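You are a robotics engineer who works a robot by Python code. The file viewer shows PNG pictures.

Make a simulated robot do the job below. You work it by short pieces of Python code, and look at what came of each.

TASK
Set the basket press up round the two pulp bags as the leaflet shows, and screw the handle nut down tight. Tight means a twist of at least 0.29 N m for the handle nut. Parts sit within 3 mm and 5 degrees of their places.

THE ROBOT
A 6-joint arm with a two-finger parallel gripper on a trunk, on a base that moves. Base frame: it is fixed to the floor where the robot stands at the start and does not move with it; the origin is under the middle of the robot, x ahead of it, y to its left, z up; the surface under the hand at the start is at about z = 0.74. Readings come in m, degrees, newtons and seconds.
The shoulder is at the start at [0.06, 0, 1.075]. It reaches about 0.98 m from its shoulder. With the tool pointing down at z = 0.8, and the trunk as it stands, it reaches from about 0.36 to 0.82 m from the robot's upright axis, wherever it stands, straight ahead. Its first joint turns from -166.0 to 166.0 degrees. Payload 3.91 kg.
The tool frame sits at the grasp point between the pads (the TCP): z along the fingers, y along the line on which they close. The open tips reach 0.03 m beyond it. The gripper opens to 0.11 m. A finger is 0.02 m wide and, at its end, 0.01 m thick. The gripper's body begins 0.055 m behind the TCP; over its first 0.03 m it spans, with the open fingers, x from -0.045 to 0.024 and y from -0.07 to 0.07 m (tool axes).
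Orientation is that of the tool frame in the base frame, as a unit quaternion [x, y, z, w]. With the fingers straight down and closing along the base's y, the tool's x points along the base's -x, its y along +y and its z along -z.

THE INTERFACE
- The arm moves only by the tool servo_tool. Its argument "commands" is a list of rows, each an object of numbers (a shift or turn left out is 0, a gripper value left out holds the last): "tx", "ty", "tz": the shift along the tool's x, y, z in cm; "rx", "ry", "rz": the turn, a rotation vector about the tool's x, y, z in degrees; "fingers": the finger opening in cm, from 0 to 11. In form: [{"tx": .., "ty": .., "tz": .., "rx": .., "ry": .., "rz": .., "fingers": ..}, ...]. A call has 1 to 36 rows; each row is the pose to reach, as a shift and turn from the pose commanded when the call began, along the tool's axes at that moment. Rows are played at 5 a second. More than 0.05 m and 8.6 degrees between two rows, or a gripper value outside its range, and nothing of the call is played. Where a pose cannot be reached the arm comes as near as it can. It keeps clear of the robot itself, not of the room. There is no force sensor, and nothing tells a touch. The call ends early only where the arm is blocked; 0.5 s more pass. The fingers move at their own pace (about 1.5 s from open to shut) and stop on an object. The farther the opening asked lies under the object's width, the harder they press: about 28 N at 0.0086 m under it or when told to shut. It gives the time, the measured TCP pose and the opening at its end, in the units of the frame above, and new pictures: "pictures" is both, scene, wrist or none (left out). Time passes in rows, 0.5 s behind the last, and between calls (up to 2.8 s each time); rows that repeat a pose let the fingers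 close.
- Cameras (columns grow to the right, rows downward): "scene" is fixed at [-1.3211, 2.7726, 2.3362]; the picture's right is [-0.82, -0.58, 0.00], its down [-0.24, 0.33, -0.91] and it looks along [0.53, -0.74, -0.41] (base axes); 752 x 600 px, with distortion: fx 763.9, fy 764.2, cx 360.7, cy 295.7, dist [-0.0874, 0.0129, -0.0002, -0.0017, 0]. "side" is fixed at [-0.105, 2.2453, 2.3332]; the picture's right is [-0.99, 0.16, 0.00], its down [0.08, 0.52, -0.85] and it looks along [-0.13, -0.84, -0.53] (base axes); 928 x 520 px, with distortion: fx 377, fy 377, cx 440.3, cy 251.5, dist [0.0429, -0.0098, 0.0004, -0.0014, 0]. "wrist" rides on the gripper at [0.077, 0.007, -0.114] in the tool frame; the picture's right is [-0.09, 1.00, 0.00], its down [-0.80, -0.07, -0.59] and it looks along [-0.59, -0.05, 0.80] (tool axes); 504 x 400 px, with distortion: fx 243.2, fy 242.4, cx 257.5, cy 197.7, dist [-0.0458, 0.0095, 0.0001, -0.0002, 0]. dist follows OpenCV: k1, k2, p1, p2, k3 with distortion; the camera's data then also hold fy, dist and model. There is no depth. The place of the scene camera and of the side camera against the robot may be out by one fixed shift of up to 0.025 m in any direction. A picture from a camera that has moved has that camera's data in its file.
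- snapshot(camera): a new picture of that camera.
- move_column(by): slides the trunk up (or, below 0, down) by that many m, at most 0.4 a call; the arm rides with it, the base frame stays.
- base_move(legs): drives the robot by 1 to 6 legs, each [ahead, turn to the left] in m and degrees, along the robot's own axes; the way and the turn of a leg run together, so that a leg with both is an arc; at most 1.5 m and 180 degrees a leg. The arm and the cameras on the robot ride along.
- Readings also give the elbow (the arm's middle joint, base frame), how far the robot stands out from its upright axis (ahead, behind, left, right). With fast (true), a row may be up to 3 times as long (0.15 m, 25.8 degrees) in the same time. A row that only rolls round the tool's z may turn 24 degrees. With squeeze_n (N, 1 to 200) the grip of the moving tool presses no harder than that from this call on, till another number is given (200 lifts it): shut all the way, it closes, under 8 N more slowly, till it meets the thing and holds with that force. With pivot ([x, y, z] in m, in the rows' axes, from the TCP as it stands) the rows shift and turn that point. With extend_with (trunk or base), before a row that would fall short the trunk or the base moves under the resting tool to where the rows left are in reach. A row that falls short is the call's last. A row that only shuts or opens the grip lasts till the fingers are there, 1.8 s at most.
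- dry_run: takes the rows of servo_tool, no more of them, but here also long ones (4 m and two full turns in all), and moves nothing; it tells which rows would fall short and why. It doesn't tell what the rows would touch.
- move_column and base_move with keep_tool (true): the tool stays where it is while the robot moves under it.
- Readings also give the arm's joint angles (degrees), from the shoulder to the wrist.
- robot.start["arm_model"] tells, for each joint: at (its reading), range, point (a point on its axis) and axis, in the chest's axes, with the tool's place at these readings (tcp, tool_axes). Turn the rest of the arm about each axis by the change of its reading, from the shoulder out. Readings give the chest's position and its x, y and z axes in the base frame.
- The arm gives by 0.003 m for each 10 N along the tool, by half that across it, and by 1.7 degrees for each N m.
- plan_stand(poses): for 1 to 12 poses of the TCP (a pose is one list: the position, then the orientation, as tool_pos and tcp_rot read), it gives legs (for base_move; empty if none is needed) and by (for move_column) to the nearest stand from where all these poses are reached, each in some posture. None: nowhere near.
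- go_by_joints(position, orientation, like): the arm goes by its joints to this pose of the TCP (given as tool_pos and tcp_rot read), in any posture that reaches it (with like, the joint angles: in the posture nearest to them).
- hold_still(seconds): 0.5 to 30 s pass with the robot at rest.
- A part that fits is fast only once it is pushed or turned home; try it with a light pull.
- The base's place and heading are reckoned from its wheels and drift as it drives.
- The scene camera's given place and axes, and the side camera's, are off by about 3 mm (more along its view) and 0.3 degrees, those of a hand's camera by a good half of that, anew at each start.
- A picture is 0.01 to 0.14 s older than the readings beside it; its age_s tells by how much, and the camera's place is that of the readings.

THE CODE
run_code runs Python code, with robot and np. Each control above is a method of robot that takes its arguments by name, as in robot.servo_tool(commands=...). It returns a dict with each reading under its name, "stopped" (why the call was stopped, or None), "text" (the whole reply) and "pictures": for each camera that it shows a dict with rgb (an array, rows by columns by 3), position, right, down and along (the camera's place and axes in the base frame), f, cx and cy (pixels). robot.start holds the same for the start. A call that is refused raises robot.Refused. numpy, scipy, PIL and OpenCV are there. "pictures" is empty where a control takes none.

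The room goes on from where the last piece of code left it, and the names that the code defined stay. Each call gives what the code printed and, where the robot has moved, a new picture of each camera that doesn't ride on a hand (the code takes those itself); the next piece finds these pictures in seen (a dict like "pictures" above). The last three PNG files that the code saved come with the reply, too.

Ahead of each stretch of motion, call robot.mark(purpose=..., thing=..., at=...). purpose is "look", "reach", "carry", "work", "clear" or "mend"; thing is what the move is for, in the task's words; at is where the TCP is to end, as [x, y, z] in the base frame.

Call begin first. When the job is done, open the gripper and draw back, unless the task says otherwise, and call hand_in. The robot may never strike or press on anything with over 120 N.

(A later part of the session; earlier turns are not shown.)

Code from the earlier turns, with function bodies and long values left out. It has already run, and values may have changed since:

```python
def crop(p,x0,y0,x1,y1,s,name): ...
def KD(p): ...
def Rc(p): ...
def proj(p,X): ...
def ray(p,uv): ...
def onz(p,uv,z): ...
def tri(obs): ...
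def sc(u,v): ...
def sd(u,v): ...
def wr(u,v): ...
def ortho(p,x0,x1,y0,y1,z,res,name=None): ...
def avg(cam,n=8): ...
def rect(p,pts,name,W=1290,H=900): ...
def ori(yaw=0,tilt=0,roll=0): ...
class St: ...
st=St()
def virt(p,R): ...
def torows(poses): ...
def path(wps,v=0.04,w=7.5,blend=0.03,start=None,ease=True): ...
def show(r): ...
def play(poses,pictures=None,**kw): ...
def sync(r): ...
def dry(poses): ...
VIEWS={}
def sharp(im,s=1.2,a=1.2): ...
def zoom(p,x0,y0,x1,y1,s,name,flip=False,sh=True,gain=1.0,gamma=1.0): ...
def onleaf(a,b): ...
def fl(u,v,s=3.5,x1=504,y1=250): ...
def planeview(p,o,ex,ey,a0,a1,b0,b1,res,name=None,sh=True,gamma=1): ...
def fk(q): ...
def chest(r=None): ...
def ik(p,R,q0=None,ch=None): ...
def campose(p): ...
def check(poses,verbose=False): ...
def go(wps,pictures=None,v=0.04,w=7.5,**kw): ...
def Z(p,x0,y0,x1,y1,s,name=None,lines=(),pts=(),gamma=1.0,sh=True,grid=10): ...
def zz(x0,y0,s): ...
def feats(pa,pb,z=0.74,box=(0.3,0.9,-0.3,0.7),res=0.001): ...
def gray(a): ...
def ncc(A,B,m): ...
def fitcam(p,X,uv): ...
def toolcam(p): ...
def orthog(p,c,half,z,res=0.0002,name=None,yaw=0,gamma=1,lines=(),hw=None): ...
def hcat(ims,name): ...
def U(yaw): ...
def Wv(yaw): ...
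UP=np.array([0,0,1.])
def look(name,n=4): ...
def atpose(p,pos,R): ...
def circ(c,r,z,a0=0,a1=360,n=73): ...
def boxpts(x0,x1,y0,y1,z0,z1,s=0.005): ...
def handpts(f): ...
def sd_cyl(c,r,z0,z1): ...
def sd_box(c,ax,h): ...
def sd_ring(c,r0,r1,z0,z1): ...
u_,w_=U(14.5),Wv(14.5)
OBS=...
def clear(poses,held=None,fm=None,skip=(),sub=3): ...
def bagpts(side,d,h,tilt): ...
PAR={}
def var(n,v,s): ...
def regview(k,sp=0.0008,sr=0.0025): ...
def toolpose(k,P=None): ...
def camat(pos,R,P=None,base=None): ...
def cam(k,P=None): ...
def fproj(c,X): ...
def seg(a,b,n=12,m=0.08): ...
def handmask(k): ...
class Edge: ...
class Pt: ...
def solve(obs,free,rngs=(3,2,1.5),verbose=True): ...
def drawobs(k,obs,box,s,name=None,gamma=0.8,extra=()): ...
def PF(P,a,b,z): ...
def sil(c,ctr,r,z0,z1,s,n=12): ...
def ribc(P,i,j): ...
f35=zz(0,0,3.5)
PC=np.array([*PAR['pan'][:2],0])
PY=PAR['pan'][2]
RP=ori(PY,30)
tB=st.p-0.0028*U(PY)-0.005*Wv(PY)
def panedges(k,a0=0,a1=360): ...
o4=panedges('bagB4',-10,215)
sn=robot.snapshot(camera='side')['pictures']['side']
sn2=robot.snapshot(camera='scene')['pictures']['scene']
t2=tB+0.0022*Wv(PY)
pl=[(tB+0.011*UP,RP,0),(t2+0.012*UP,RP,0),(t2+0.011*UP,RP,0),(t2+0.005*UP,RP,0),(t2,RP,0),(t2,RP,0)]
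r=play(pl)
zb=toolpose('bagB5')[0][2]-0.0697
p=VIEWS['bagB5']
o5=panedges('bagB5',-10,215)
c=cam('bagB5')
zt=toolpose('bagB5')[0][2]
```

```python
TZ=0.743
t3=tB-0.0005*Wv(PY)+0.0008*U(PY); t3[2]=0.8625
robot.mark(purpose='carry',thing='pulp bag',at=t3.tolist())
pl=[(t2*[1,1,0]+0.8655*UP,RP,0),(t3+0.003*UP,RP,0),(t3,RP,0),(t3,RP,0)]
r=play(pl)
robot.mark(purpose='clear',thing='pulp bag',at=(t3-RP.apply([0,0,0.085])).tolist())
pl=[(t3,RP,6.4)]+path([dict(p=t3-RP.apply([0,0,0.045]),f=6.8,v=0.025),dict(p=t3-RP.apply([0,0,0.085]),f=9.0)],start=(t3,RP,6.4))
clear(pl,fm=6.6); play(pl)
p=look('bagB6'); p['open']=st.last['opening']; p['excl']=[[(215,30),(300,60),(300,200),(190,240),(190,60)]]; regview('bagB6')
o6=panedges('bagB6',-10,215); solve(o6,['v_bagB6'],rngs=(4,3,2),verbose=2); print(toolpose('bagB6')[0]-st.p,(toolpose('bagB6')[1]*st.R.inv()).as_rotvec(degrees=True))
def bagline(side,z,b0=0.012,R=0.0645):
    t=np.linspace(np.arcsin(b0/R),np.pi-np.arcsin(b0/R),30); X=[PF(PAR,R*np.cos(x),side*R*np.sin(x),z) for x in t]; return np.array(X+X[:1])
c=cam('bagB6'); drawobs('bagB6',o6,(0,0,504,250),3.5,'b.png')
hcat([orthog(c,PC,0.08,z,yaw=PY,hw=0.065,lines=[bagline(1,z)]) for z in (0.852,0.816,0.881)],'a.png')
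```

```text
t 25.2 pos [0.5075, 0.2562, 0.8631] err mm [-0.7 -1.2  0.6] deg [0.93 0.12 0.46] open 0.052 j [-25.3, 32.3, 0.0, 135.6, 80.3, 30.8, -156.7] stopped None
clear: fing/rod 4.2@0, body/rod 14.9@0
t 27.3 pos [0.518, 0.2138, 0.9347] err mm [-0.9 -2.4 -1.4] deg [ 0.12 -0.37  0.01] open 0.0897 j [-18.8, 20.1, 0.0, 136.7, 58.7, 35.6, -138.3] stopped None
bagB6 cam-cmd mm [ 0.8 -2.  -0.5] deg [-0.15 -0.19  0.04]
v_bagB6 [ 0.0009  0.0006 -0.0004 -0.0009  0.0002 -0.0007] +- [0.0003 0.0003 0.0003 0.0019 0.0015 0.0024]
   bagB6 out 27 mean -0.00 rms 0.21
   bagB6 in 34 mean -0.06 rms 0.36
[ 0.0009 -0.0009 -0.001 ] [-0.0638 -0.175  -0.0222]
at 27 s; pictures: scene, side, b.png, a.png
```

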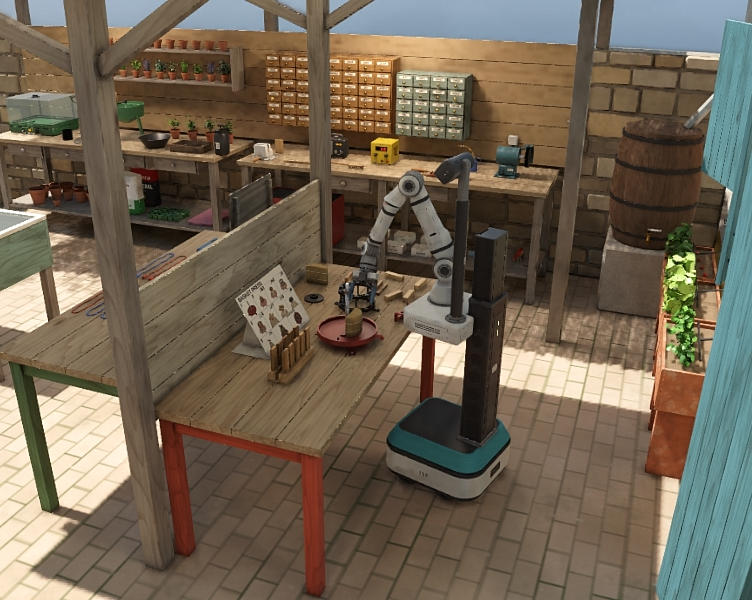

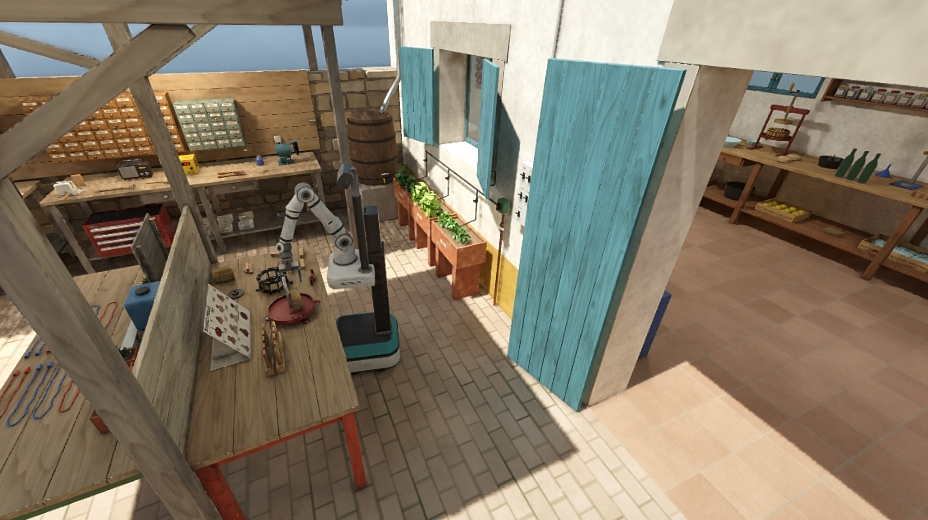

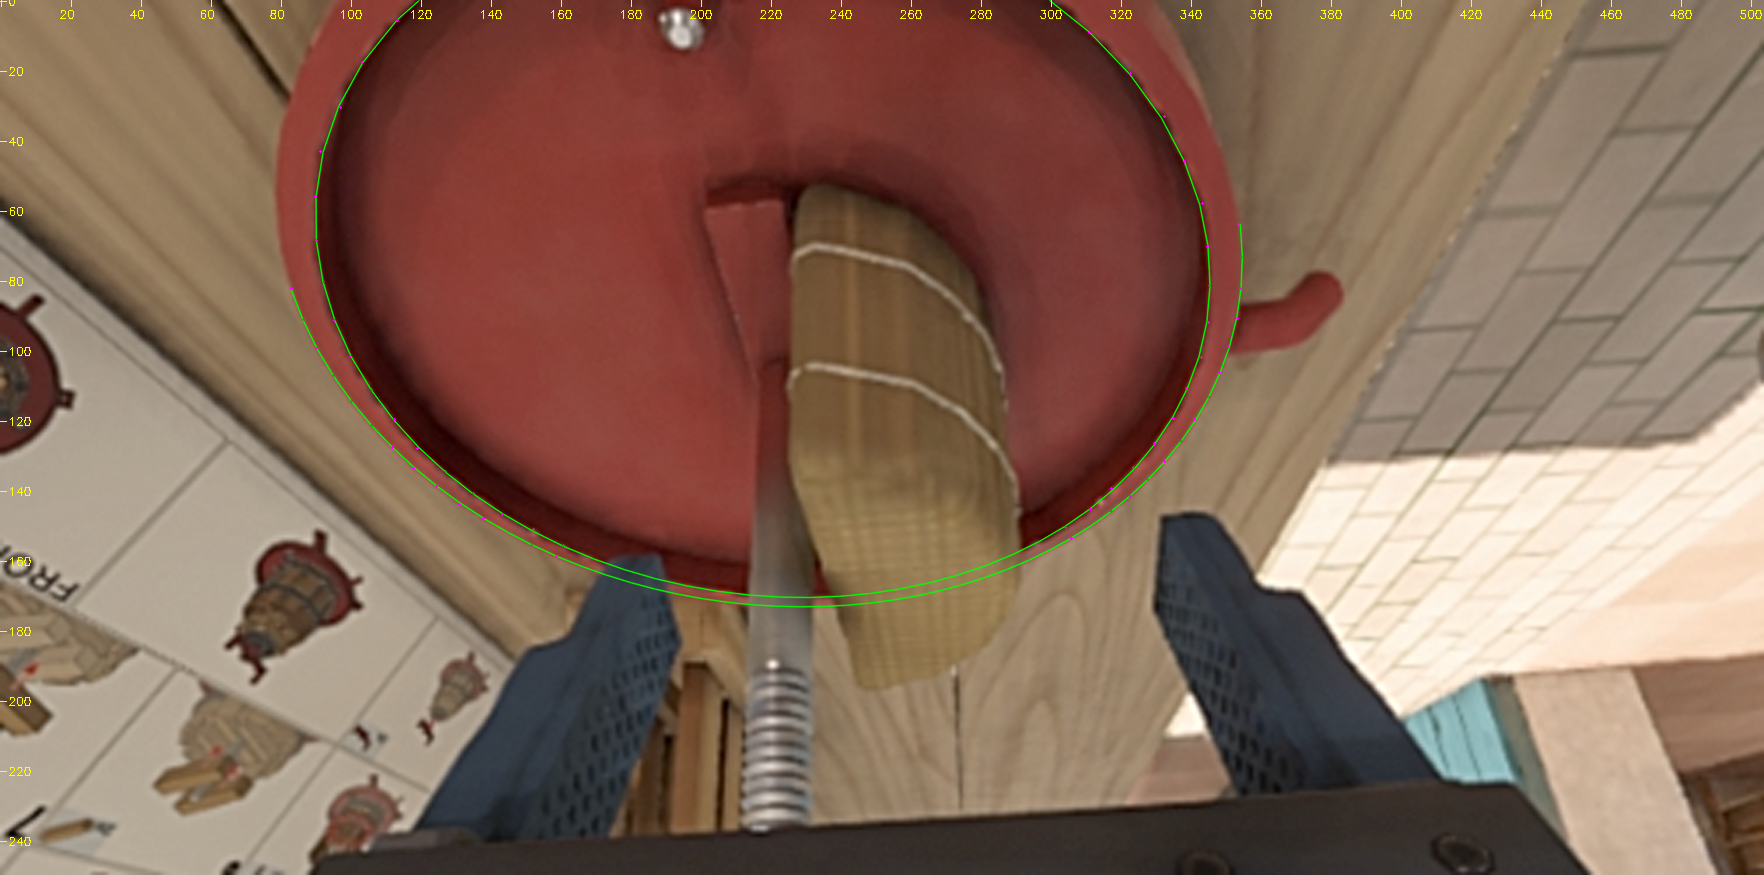

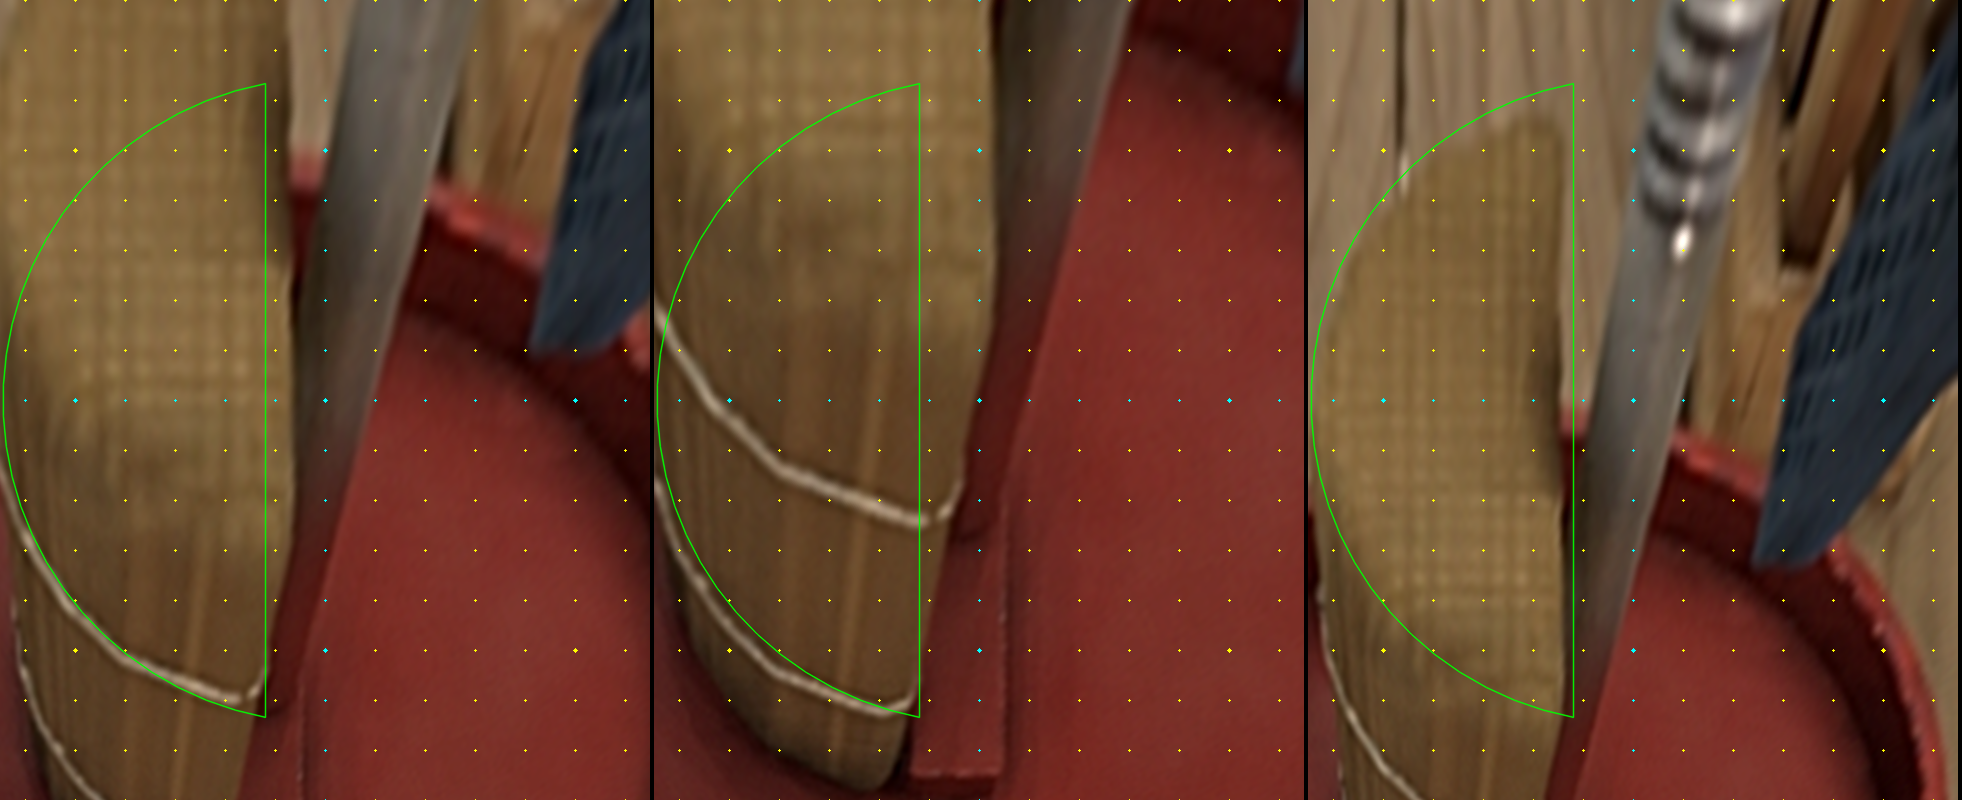

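```python
OBS['table']=lambda X:X[:,2]-TZ
cA=np.array([1.045,-0.10,0])-0.003*U(14)-0.036*Wv(14)
RA=ori(14.5,30); gA=cA-0.0365*U(14.5)+0.8225*UP; print(gA)
pre=gA-RA.apply([0,0,0.075])
robot.mark(purpose='reach',thing='pulp bag',at=gA.tolist())
wps=[dict(p=(0.59,0.12,0.965),R=ori(88,28)),dict(p=(0.78,-0.07,0.97),R=ori(42,27)),dict(p=pre-RA.apply([0,0,0.045]),R=RA),dict(p=pre,v=0.03)]
pl=path(wps); check(pl); clear(pl); go(wps)
p=look('bagA1'); p['open']=st.last['opening']; regview('bagA1')
c=cam('bagA1'); Z(c,0,0,504,250,3.5,'b.png',grid=20)
def bagline2(c0,yaw,side,z):
    R=0.0645;b0=0.012; t=np.linspace(np.arcsin(b0/R),np.pi-np.arcsin(b0/R),30); X=[c0+R*np.cos(x)*U(yaw)+side*(R*np.sin(x)-0.0383)*Wv(yaw)+z*UP for x in t]; return np.array(X+X[:1])
hcat([orthog(c,cA,0.08,z,yaw=14.5,hw=0.05,lines=[bagline2(cA,14.5,-1,z)]) for z in (0.811,0.775,0.84)],'a.png')
```

```text
[ 1.0155 -0.1448  0.8225]
rows 18 margin 11.0 max joint step 8.9 end [ 15.  60.   0.  63.  27.  32. -50.]
clear: 
rows 18 margin 11.0 max joint step 8.9 end [ 15.  60.   0.  63.  27.  32. -50.]
t 31.5 pos [0.9818, -0.1547, 0.8878] err mm [ 2.6 -0.5  0.3] deg [-0.11  0.06  0.11] open 0.0897 j [15.1, 60.6, 0.0, 63.0, 27.0, 32.7, -49.4] stopped None
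bagA1 cam-cmd mm [ 1.3  0.3 -0.9] deg [-0.12  0.21 -0.01]
at 31 s; pictures: scene, side, b.png, a.png
```

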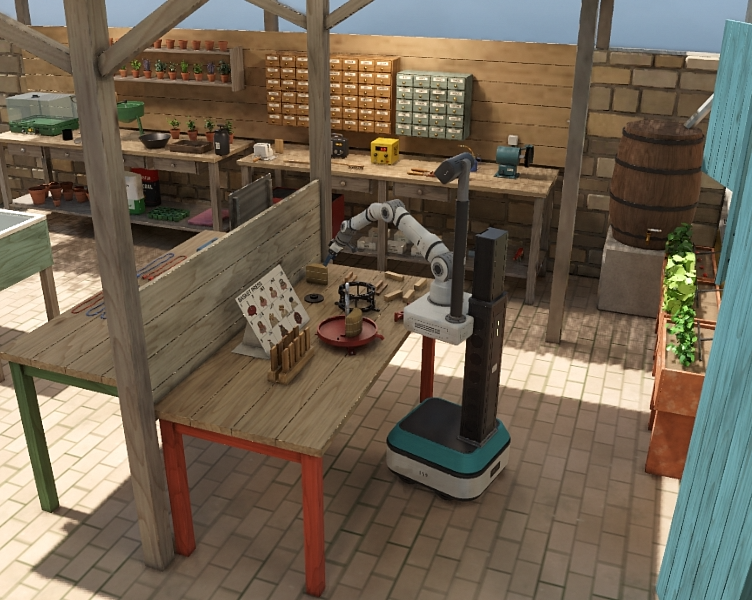

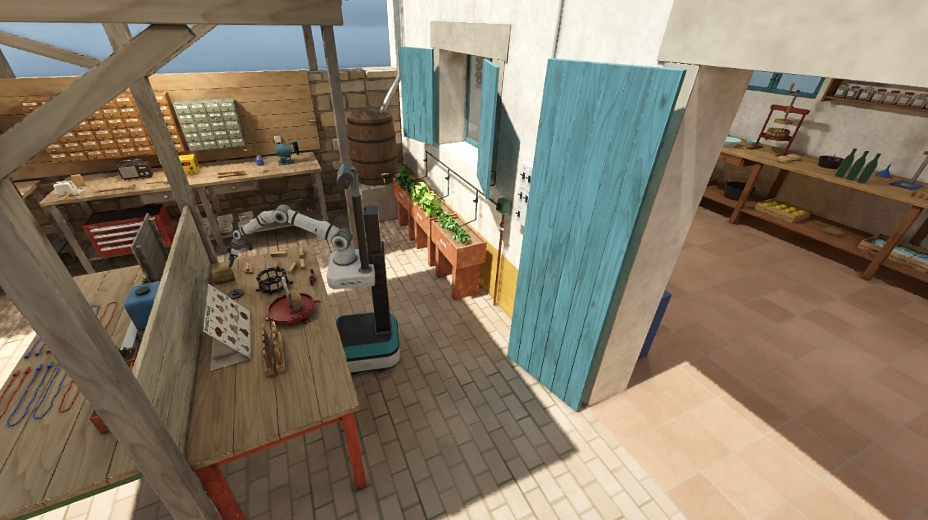

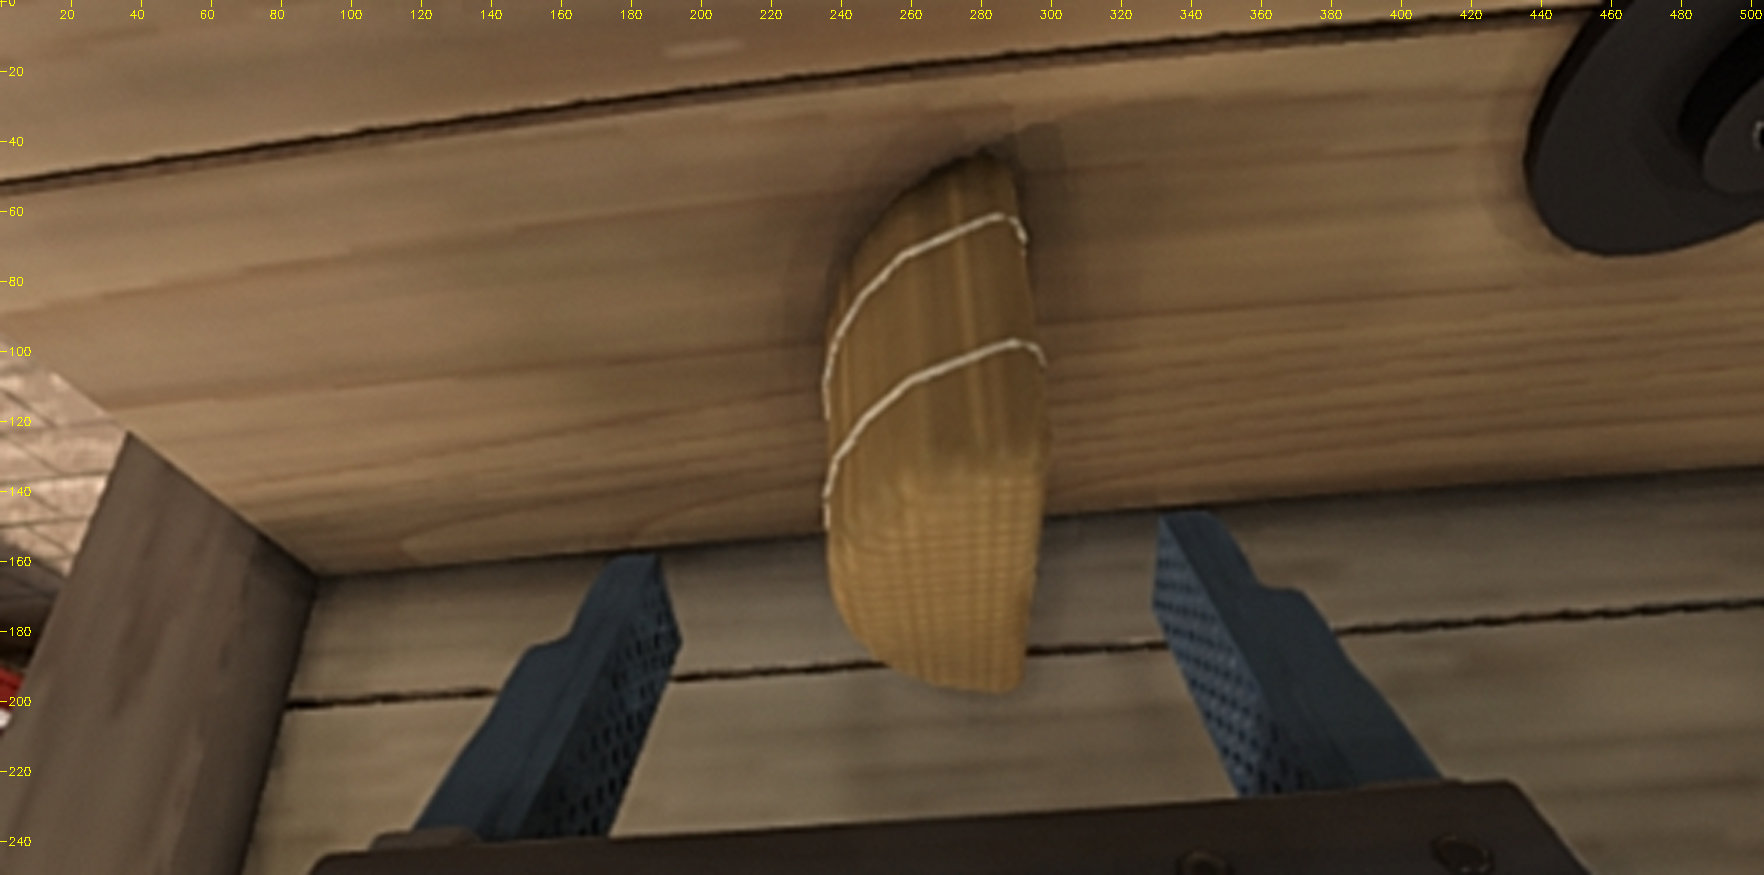

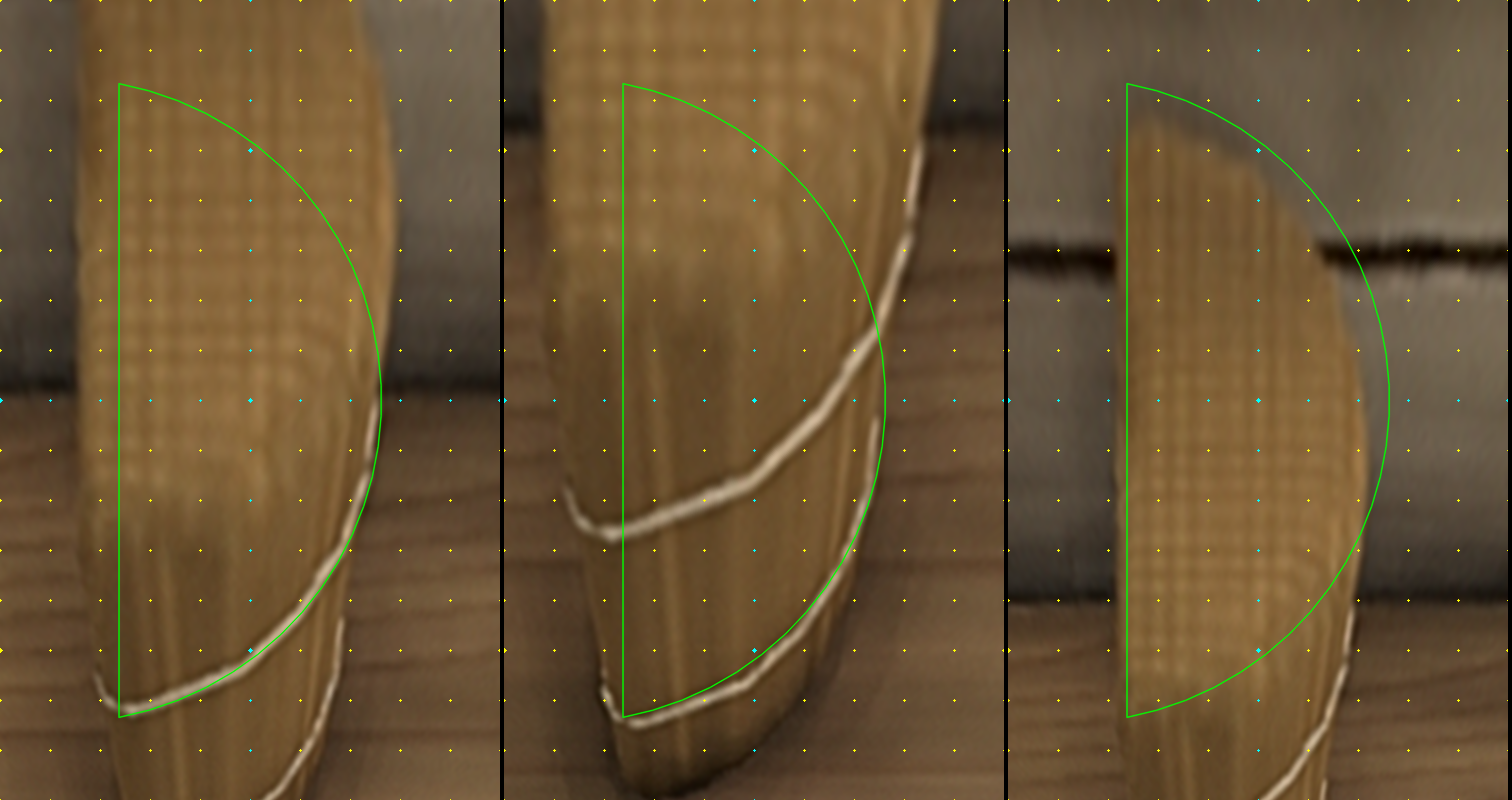

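```python
gA=gA+0.003*Wv(14.5)-0.002*U(14.5)
pl=path([dict(p=gA,f=7.5)],v=0.025); pl+= [(gA,RA,0.0)]
play(pl)
p=look('bagA2'); p['open']=st.last['opening']; regview('bagA2')
OBS['bagB']=sd_box(PF(PAR,0,0.039,0.833),[U(PY),Wv(PY),UP],[0.061,0.0265,0.049])
HA=bagpts(-1,0.0365,0.0795,30)
tA=PF(PAR,-0.0365,-0.0388,0.8635); preA=tA+0.03*UP-0.005*Wv(PY)
wps=[dict(p=st.p+0.03*UP-0.005*u_,v=0.025),dict(p=(0.95,-0.13,0.93),R=ori(20,29)),dict(p=(0.80,-0.01,0.965),R=ori(58,28)),dict(p=(0.66,0.13,0.95),R=ori(95,30)),dict(p=PF(PAR,-0.10,-0.052,0.925),R=RP),dict(p=preA,v=0.028)]
pl=path(wps); check(pl); clear(pl,HA,fm=5.2); dry(pl)
c=cam('bagA2'); cA2=cA+0.003*Wv(14.5)-0.001*U(14.5)
hcat([orthog(c,cA2,0.08,z,yaw=14.5,hw=0.05,lines=[bagline2(cA2,14.5,-1,z)]) for z in (0.811,0.775)]+[Z(c,190,30,330,240,4)],'a.png')
```

```text
t 33.7 pos [1.0125, -0.1433, 0.8232] err mm [-0.3 -0.9  0.7] deg [0.08 0.09 0.28] open 0.051 j [13.6, 71.3, 0.0, 51.0, 25.7, 33.4, -46.8] stopped None
bagA2 cam-cmd mm [0.5 0.6 2. ] deg [0.16 0.15 0.25]
rows 20 margin 25.4 max joint step 9.9 end [ -24.   33.    0.  122.   59.   35. -133.]
clear: held/table 4.1@0, fing/rod 7.8@19, held/rod 8.3@19, body/rod 16.1@19, fing/bagB 19.6@19, held/bagB 29.8@19, held/cage 32.6@13, held/rim 36.8@17
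every row is in reach
at 34 s; pictures: scene, side, a.png
```

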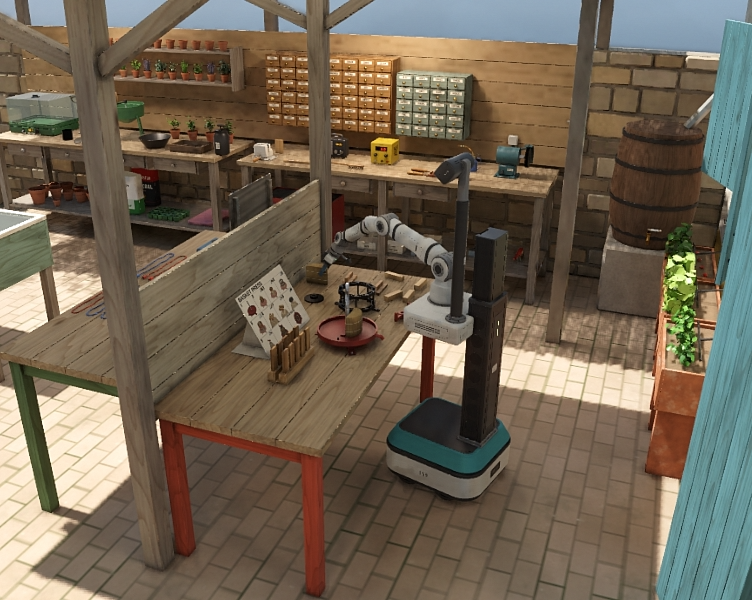

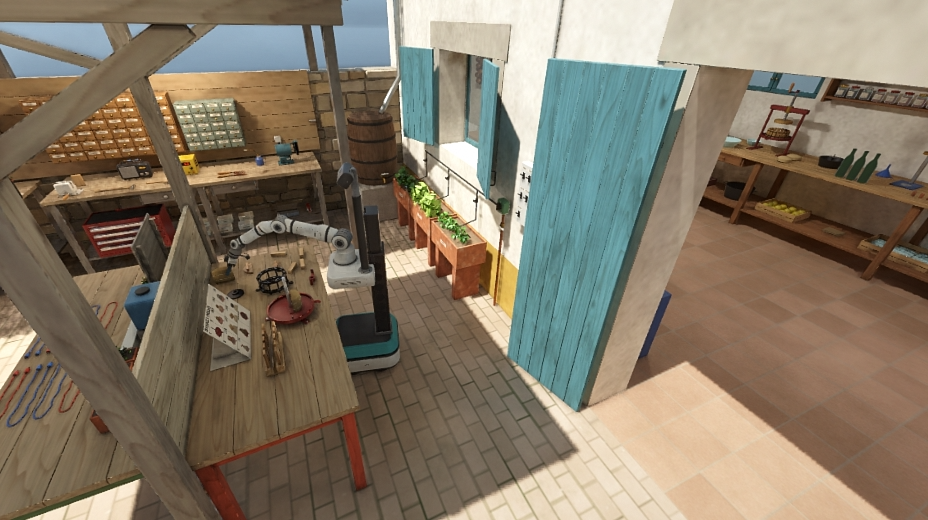

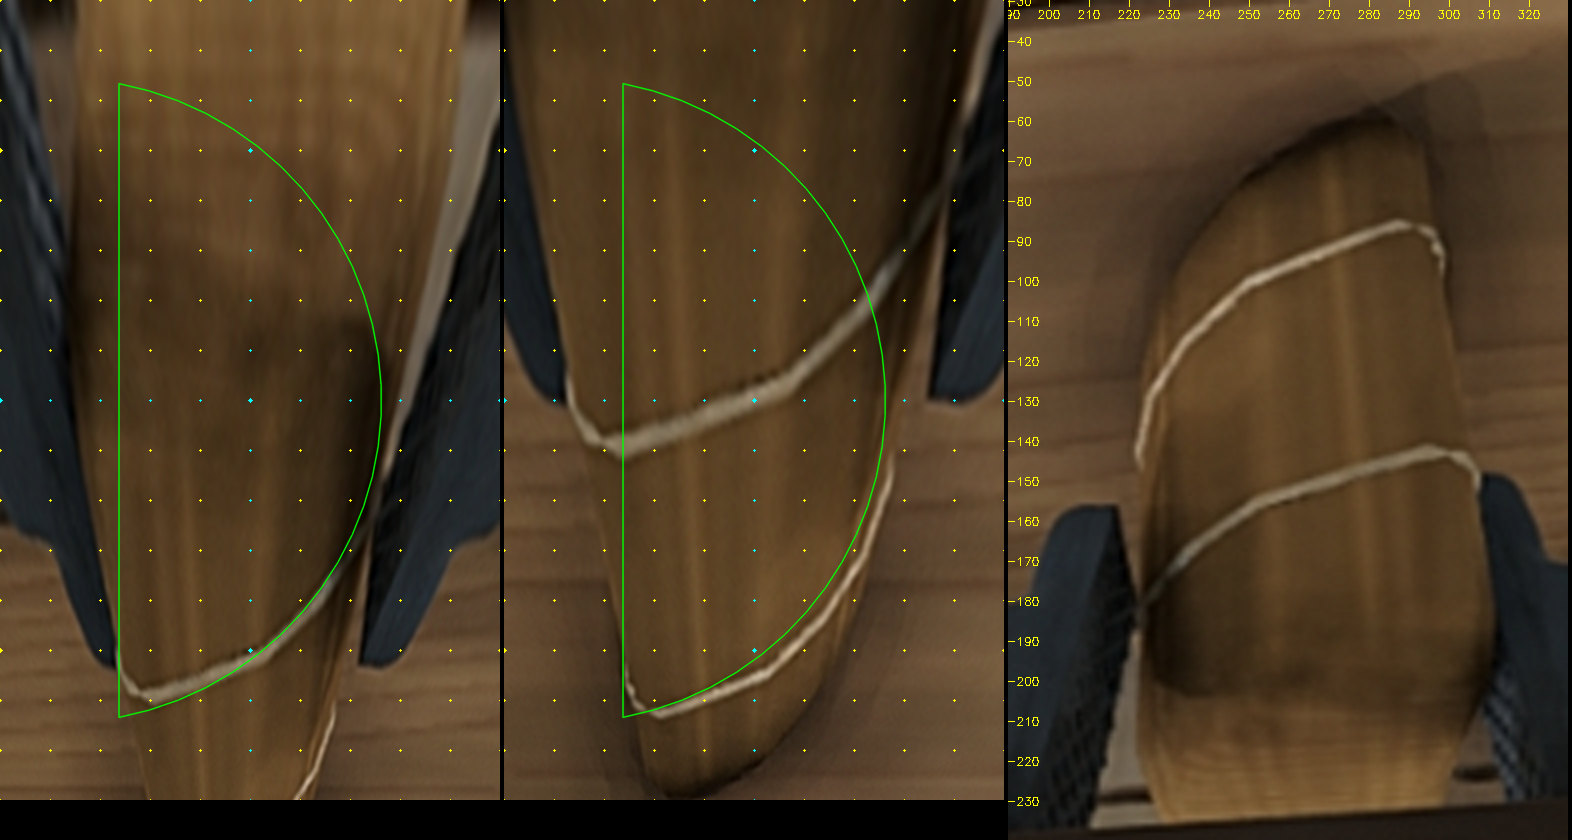

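```python
robot.mark(purpose='carry',thing='pulp bag',at=tA.tolist())
play(pl)
p=look('bagA3'); p['open']=0.051; p['excl']=[[(220,55),(300,55),(345,100),(345,240),(215,240)]]; 
p['excl']=[[(218,50),(400,30),(420,240),(215,240)]]; regview('bagA3')
oa=panedges('bagA3',-10,215); solve(oa,['v_bagA3'],rngs=(4,3,2),verbose=2); print(toolpose('bagA3')[0]-st.p,(toolpose('bagA3')[1]*st.R.inv()).as_rotvec(degrees=True))
c=cam('bagA3'); drawobs('bagA3',oa,(0,0,504,250),3.5,'b.png'); zt=toolpose('bagA3')[0][2]
hcat([orthog(c,PC,0.08,z,yaw=PY,hw=0.075,lines=[bagline(-1,z),bagline(1,z)],res=0.00025) for z in (zt-0.012,zt-0.048,0.852)],'a.png')
```

```text
t 38.3 pos [0.59, 0.2741, 0.8921] err mm [ 1.5 -2.9 -1.4] deg [-0.16 -0.01  0.13] open 0.051 j [-23.4, 33.2, 0.0, 121.6, 58.5, 35.1, -133.2] stopped None
bagA3 cam-cmd mm [ 2.3 -1.  -1.1] deg [-0.46 -0.12  0.29]
v_bagA3 [-0.0001  0.0001 -0.0003 -0.     -0.001   0.    ] +- [0.0003 0.0004 0.0002 0.0022 0.0018 0.0025]
   bagA3 out 19 mean -0.00 rms 0.26
   bagA3 in 19 mean -0.04 rms 0.37
[ 0.0012 -0.0013 -0.0011] [-0.2094 -0.1012  0.1402]
at 38 s; pictures: scene, side, b.png, a.png
```

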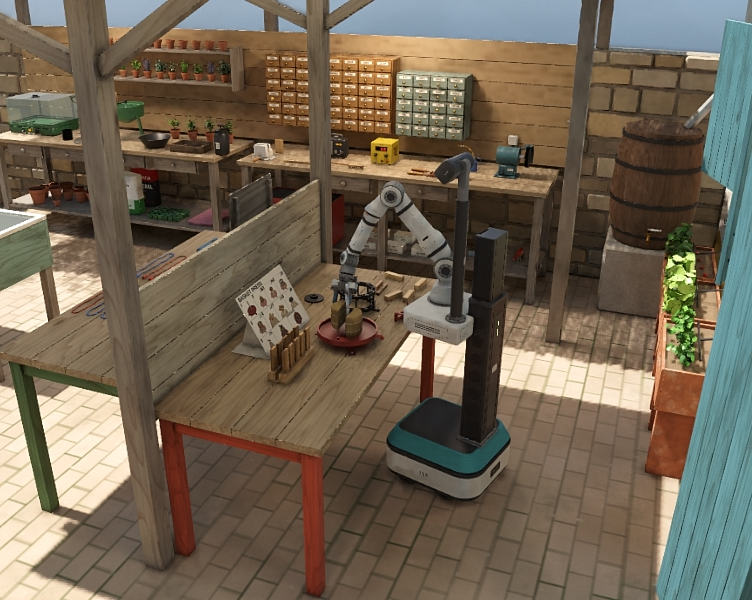

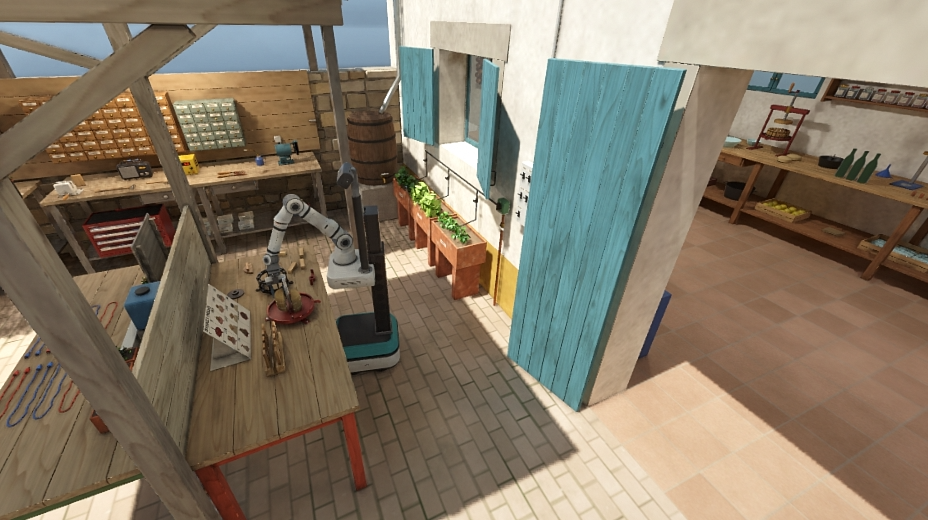

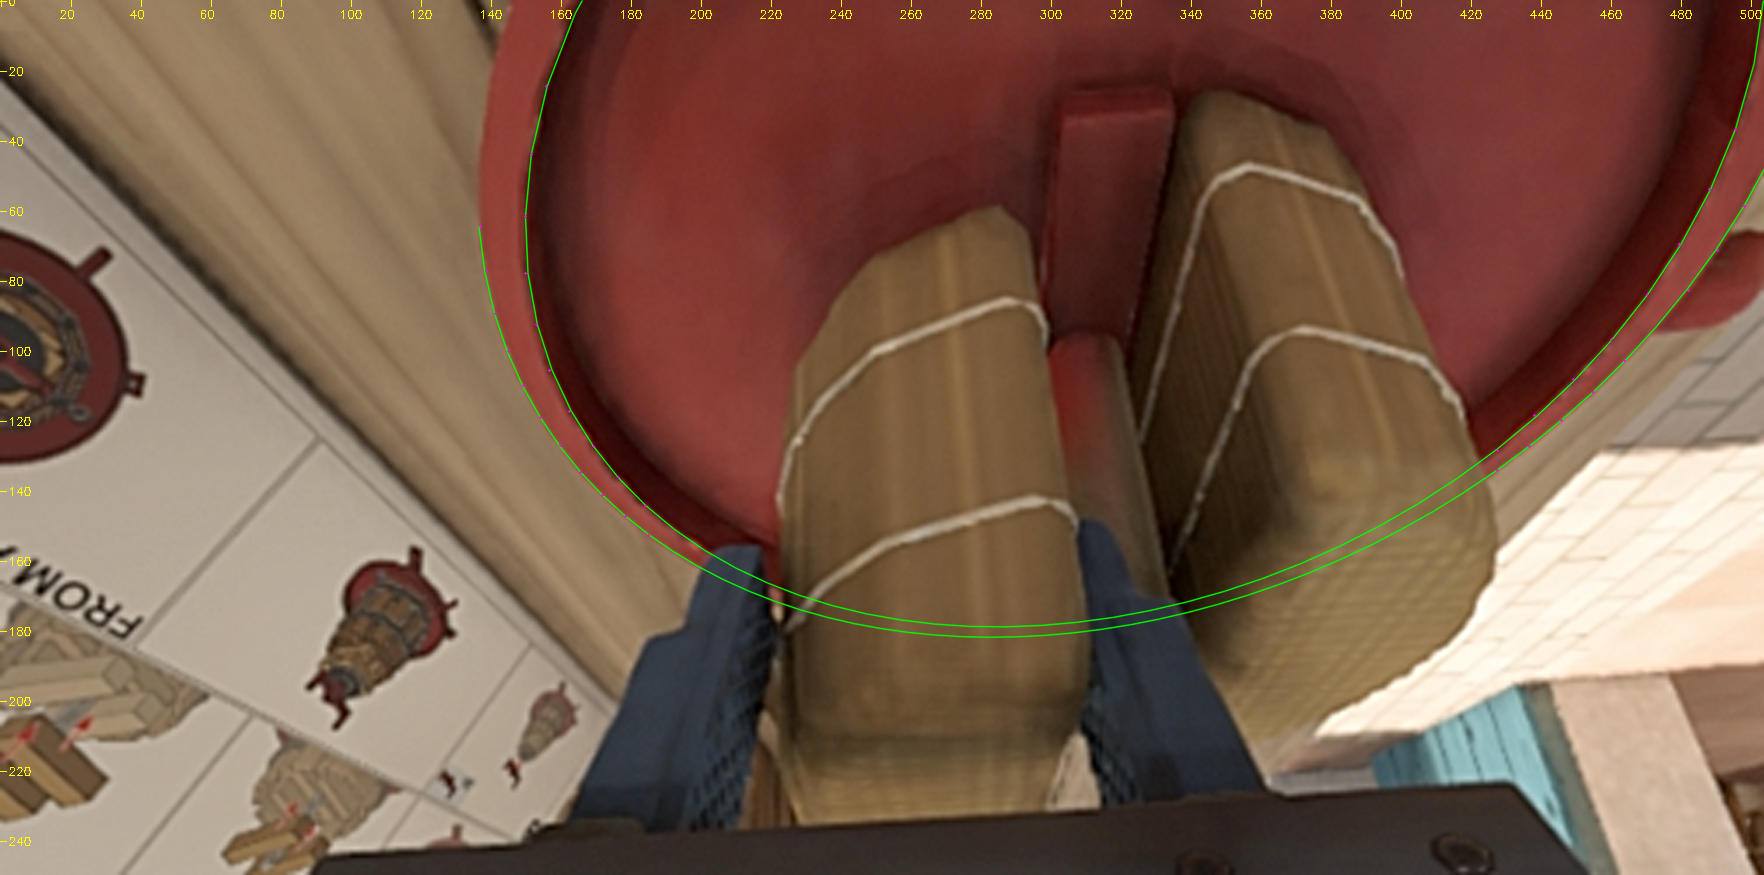

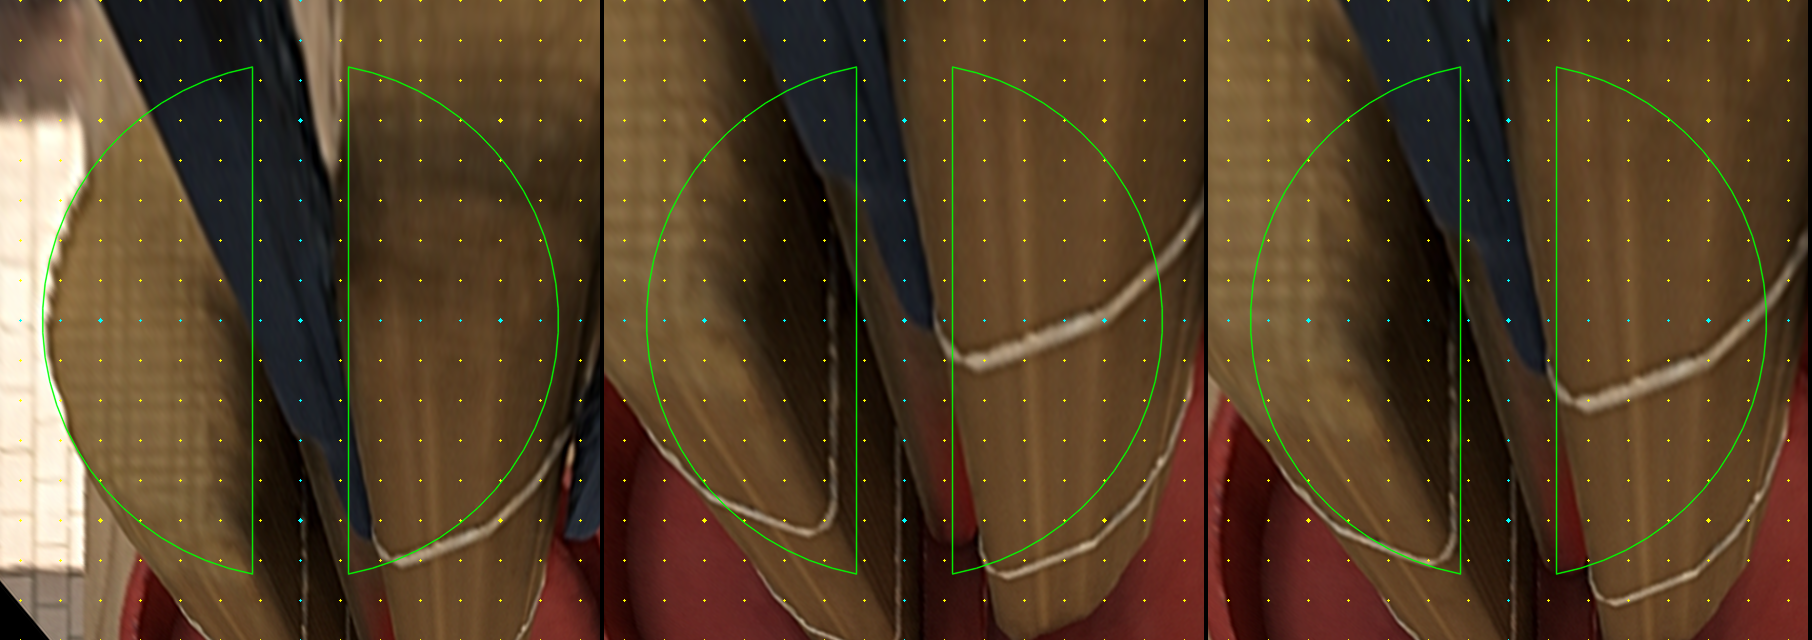

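```python
tA=st.p+0.0057*Wv(PY); tA[2]=0.8643
pl=[(tA+0.018*UP-0.002*Wv(PY),RP,0),(tA+0.008*UP-0.0005*Wv(PY),RP,0),(tA+0.003*UP,RP,0),(tA,RP,0),(tA,RP,0)]
r=play(pl)
assert abs(r['tool_pos'][2]-tA[2])<0.004
robot.mark(purpose='clear',thing='pulp bag',at=(tA-RP.apply([0,0,0.085])).tolist())
pl=[(tA,RP,6.2)]+path([dict(p=tA-RP.apply([0,0,0.05]),f=6.3,v=0.025),dict(p=tA-RP.apply([0,0,0.10]),f=8.0)],start=(tA,RP,6.2))
clear(pl); play(pl)
p=look('bagA4'); p['open']=st.last['opening']; p['excl']=[[(225,40),(360,30),(390,240),(225,240)]]; regview('bagA4')
oa4=panedges('bagA4',-10,215); solve(oa4,['v_bagA4'],rngs=(4,3,2),verbose=2); print(toolpose('bagA4')[0]-st.p,(toolpose('bagA4')[1]*st.R.inv()).as_rotvec(degrees=True))
c=cam('bagA4'); drawobs('bagA4',oa4,(0,0,504,250),3.5,'b.png')
hcat([orthog(c,PC,0.08,z,yaw=PY,hw=0.08,lines=[bagline(1,z),bagline(-1,z)]) for z in (0.852,0.881)],'a.png')
```

```text
t 39.4 pos [0.5843, 0.2752, 0.8644] err mm [ 1.3 -0.4  0.1] deg [-0.   -0.03  0.28] open 0.051 j [-23.6, 36.7, 0.0, 122.3, 64.2, 33.3, -139.8] stopped None
clear: fing/rod 5.3@0, fing/bagB 5.4@2, body/rod 16.0@0, body/bagB 27.4@0
t 41.3 pos [0.5939, 0.2273, 0.9504] err mm [-1.7  0.1 -0.5] deg [ 0.01 -0.15  0.08] open 0.0802 j [-17.2, 24.8, 0.0, 123.3, 48.8, 41.6, -127.7] stopped None
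bagA4 cam-cmd mm [-1.3  0.4 -1. ] deg [-0.17 -0.09  0.24]
v_bagA4 [-0.0006  0.0007 -0.0003 -0.0004 -0.0003  0.0001] +- [0.0004 0.0004 0.0003 0.002  0.0016 0.0024]
   bagA4 out 23 mean -0.01 rms 0.15
   bagA4 in 29 mean -0.04 rms 0.28
[-0.0016  0.0009 -0.0008] [-0.0764 -0.0937  0.1084]
at 41 s; pictures: scene, side, b.png, a.png
```

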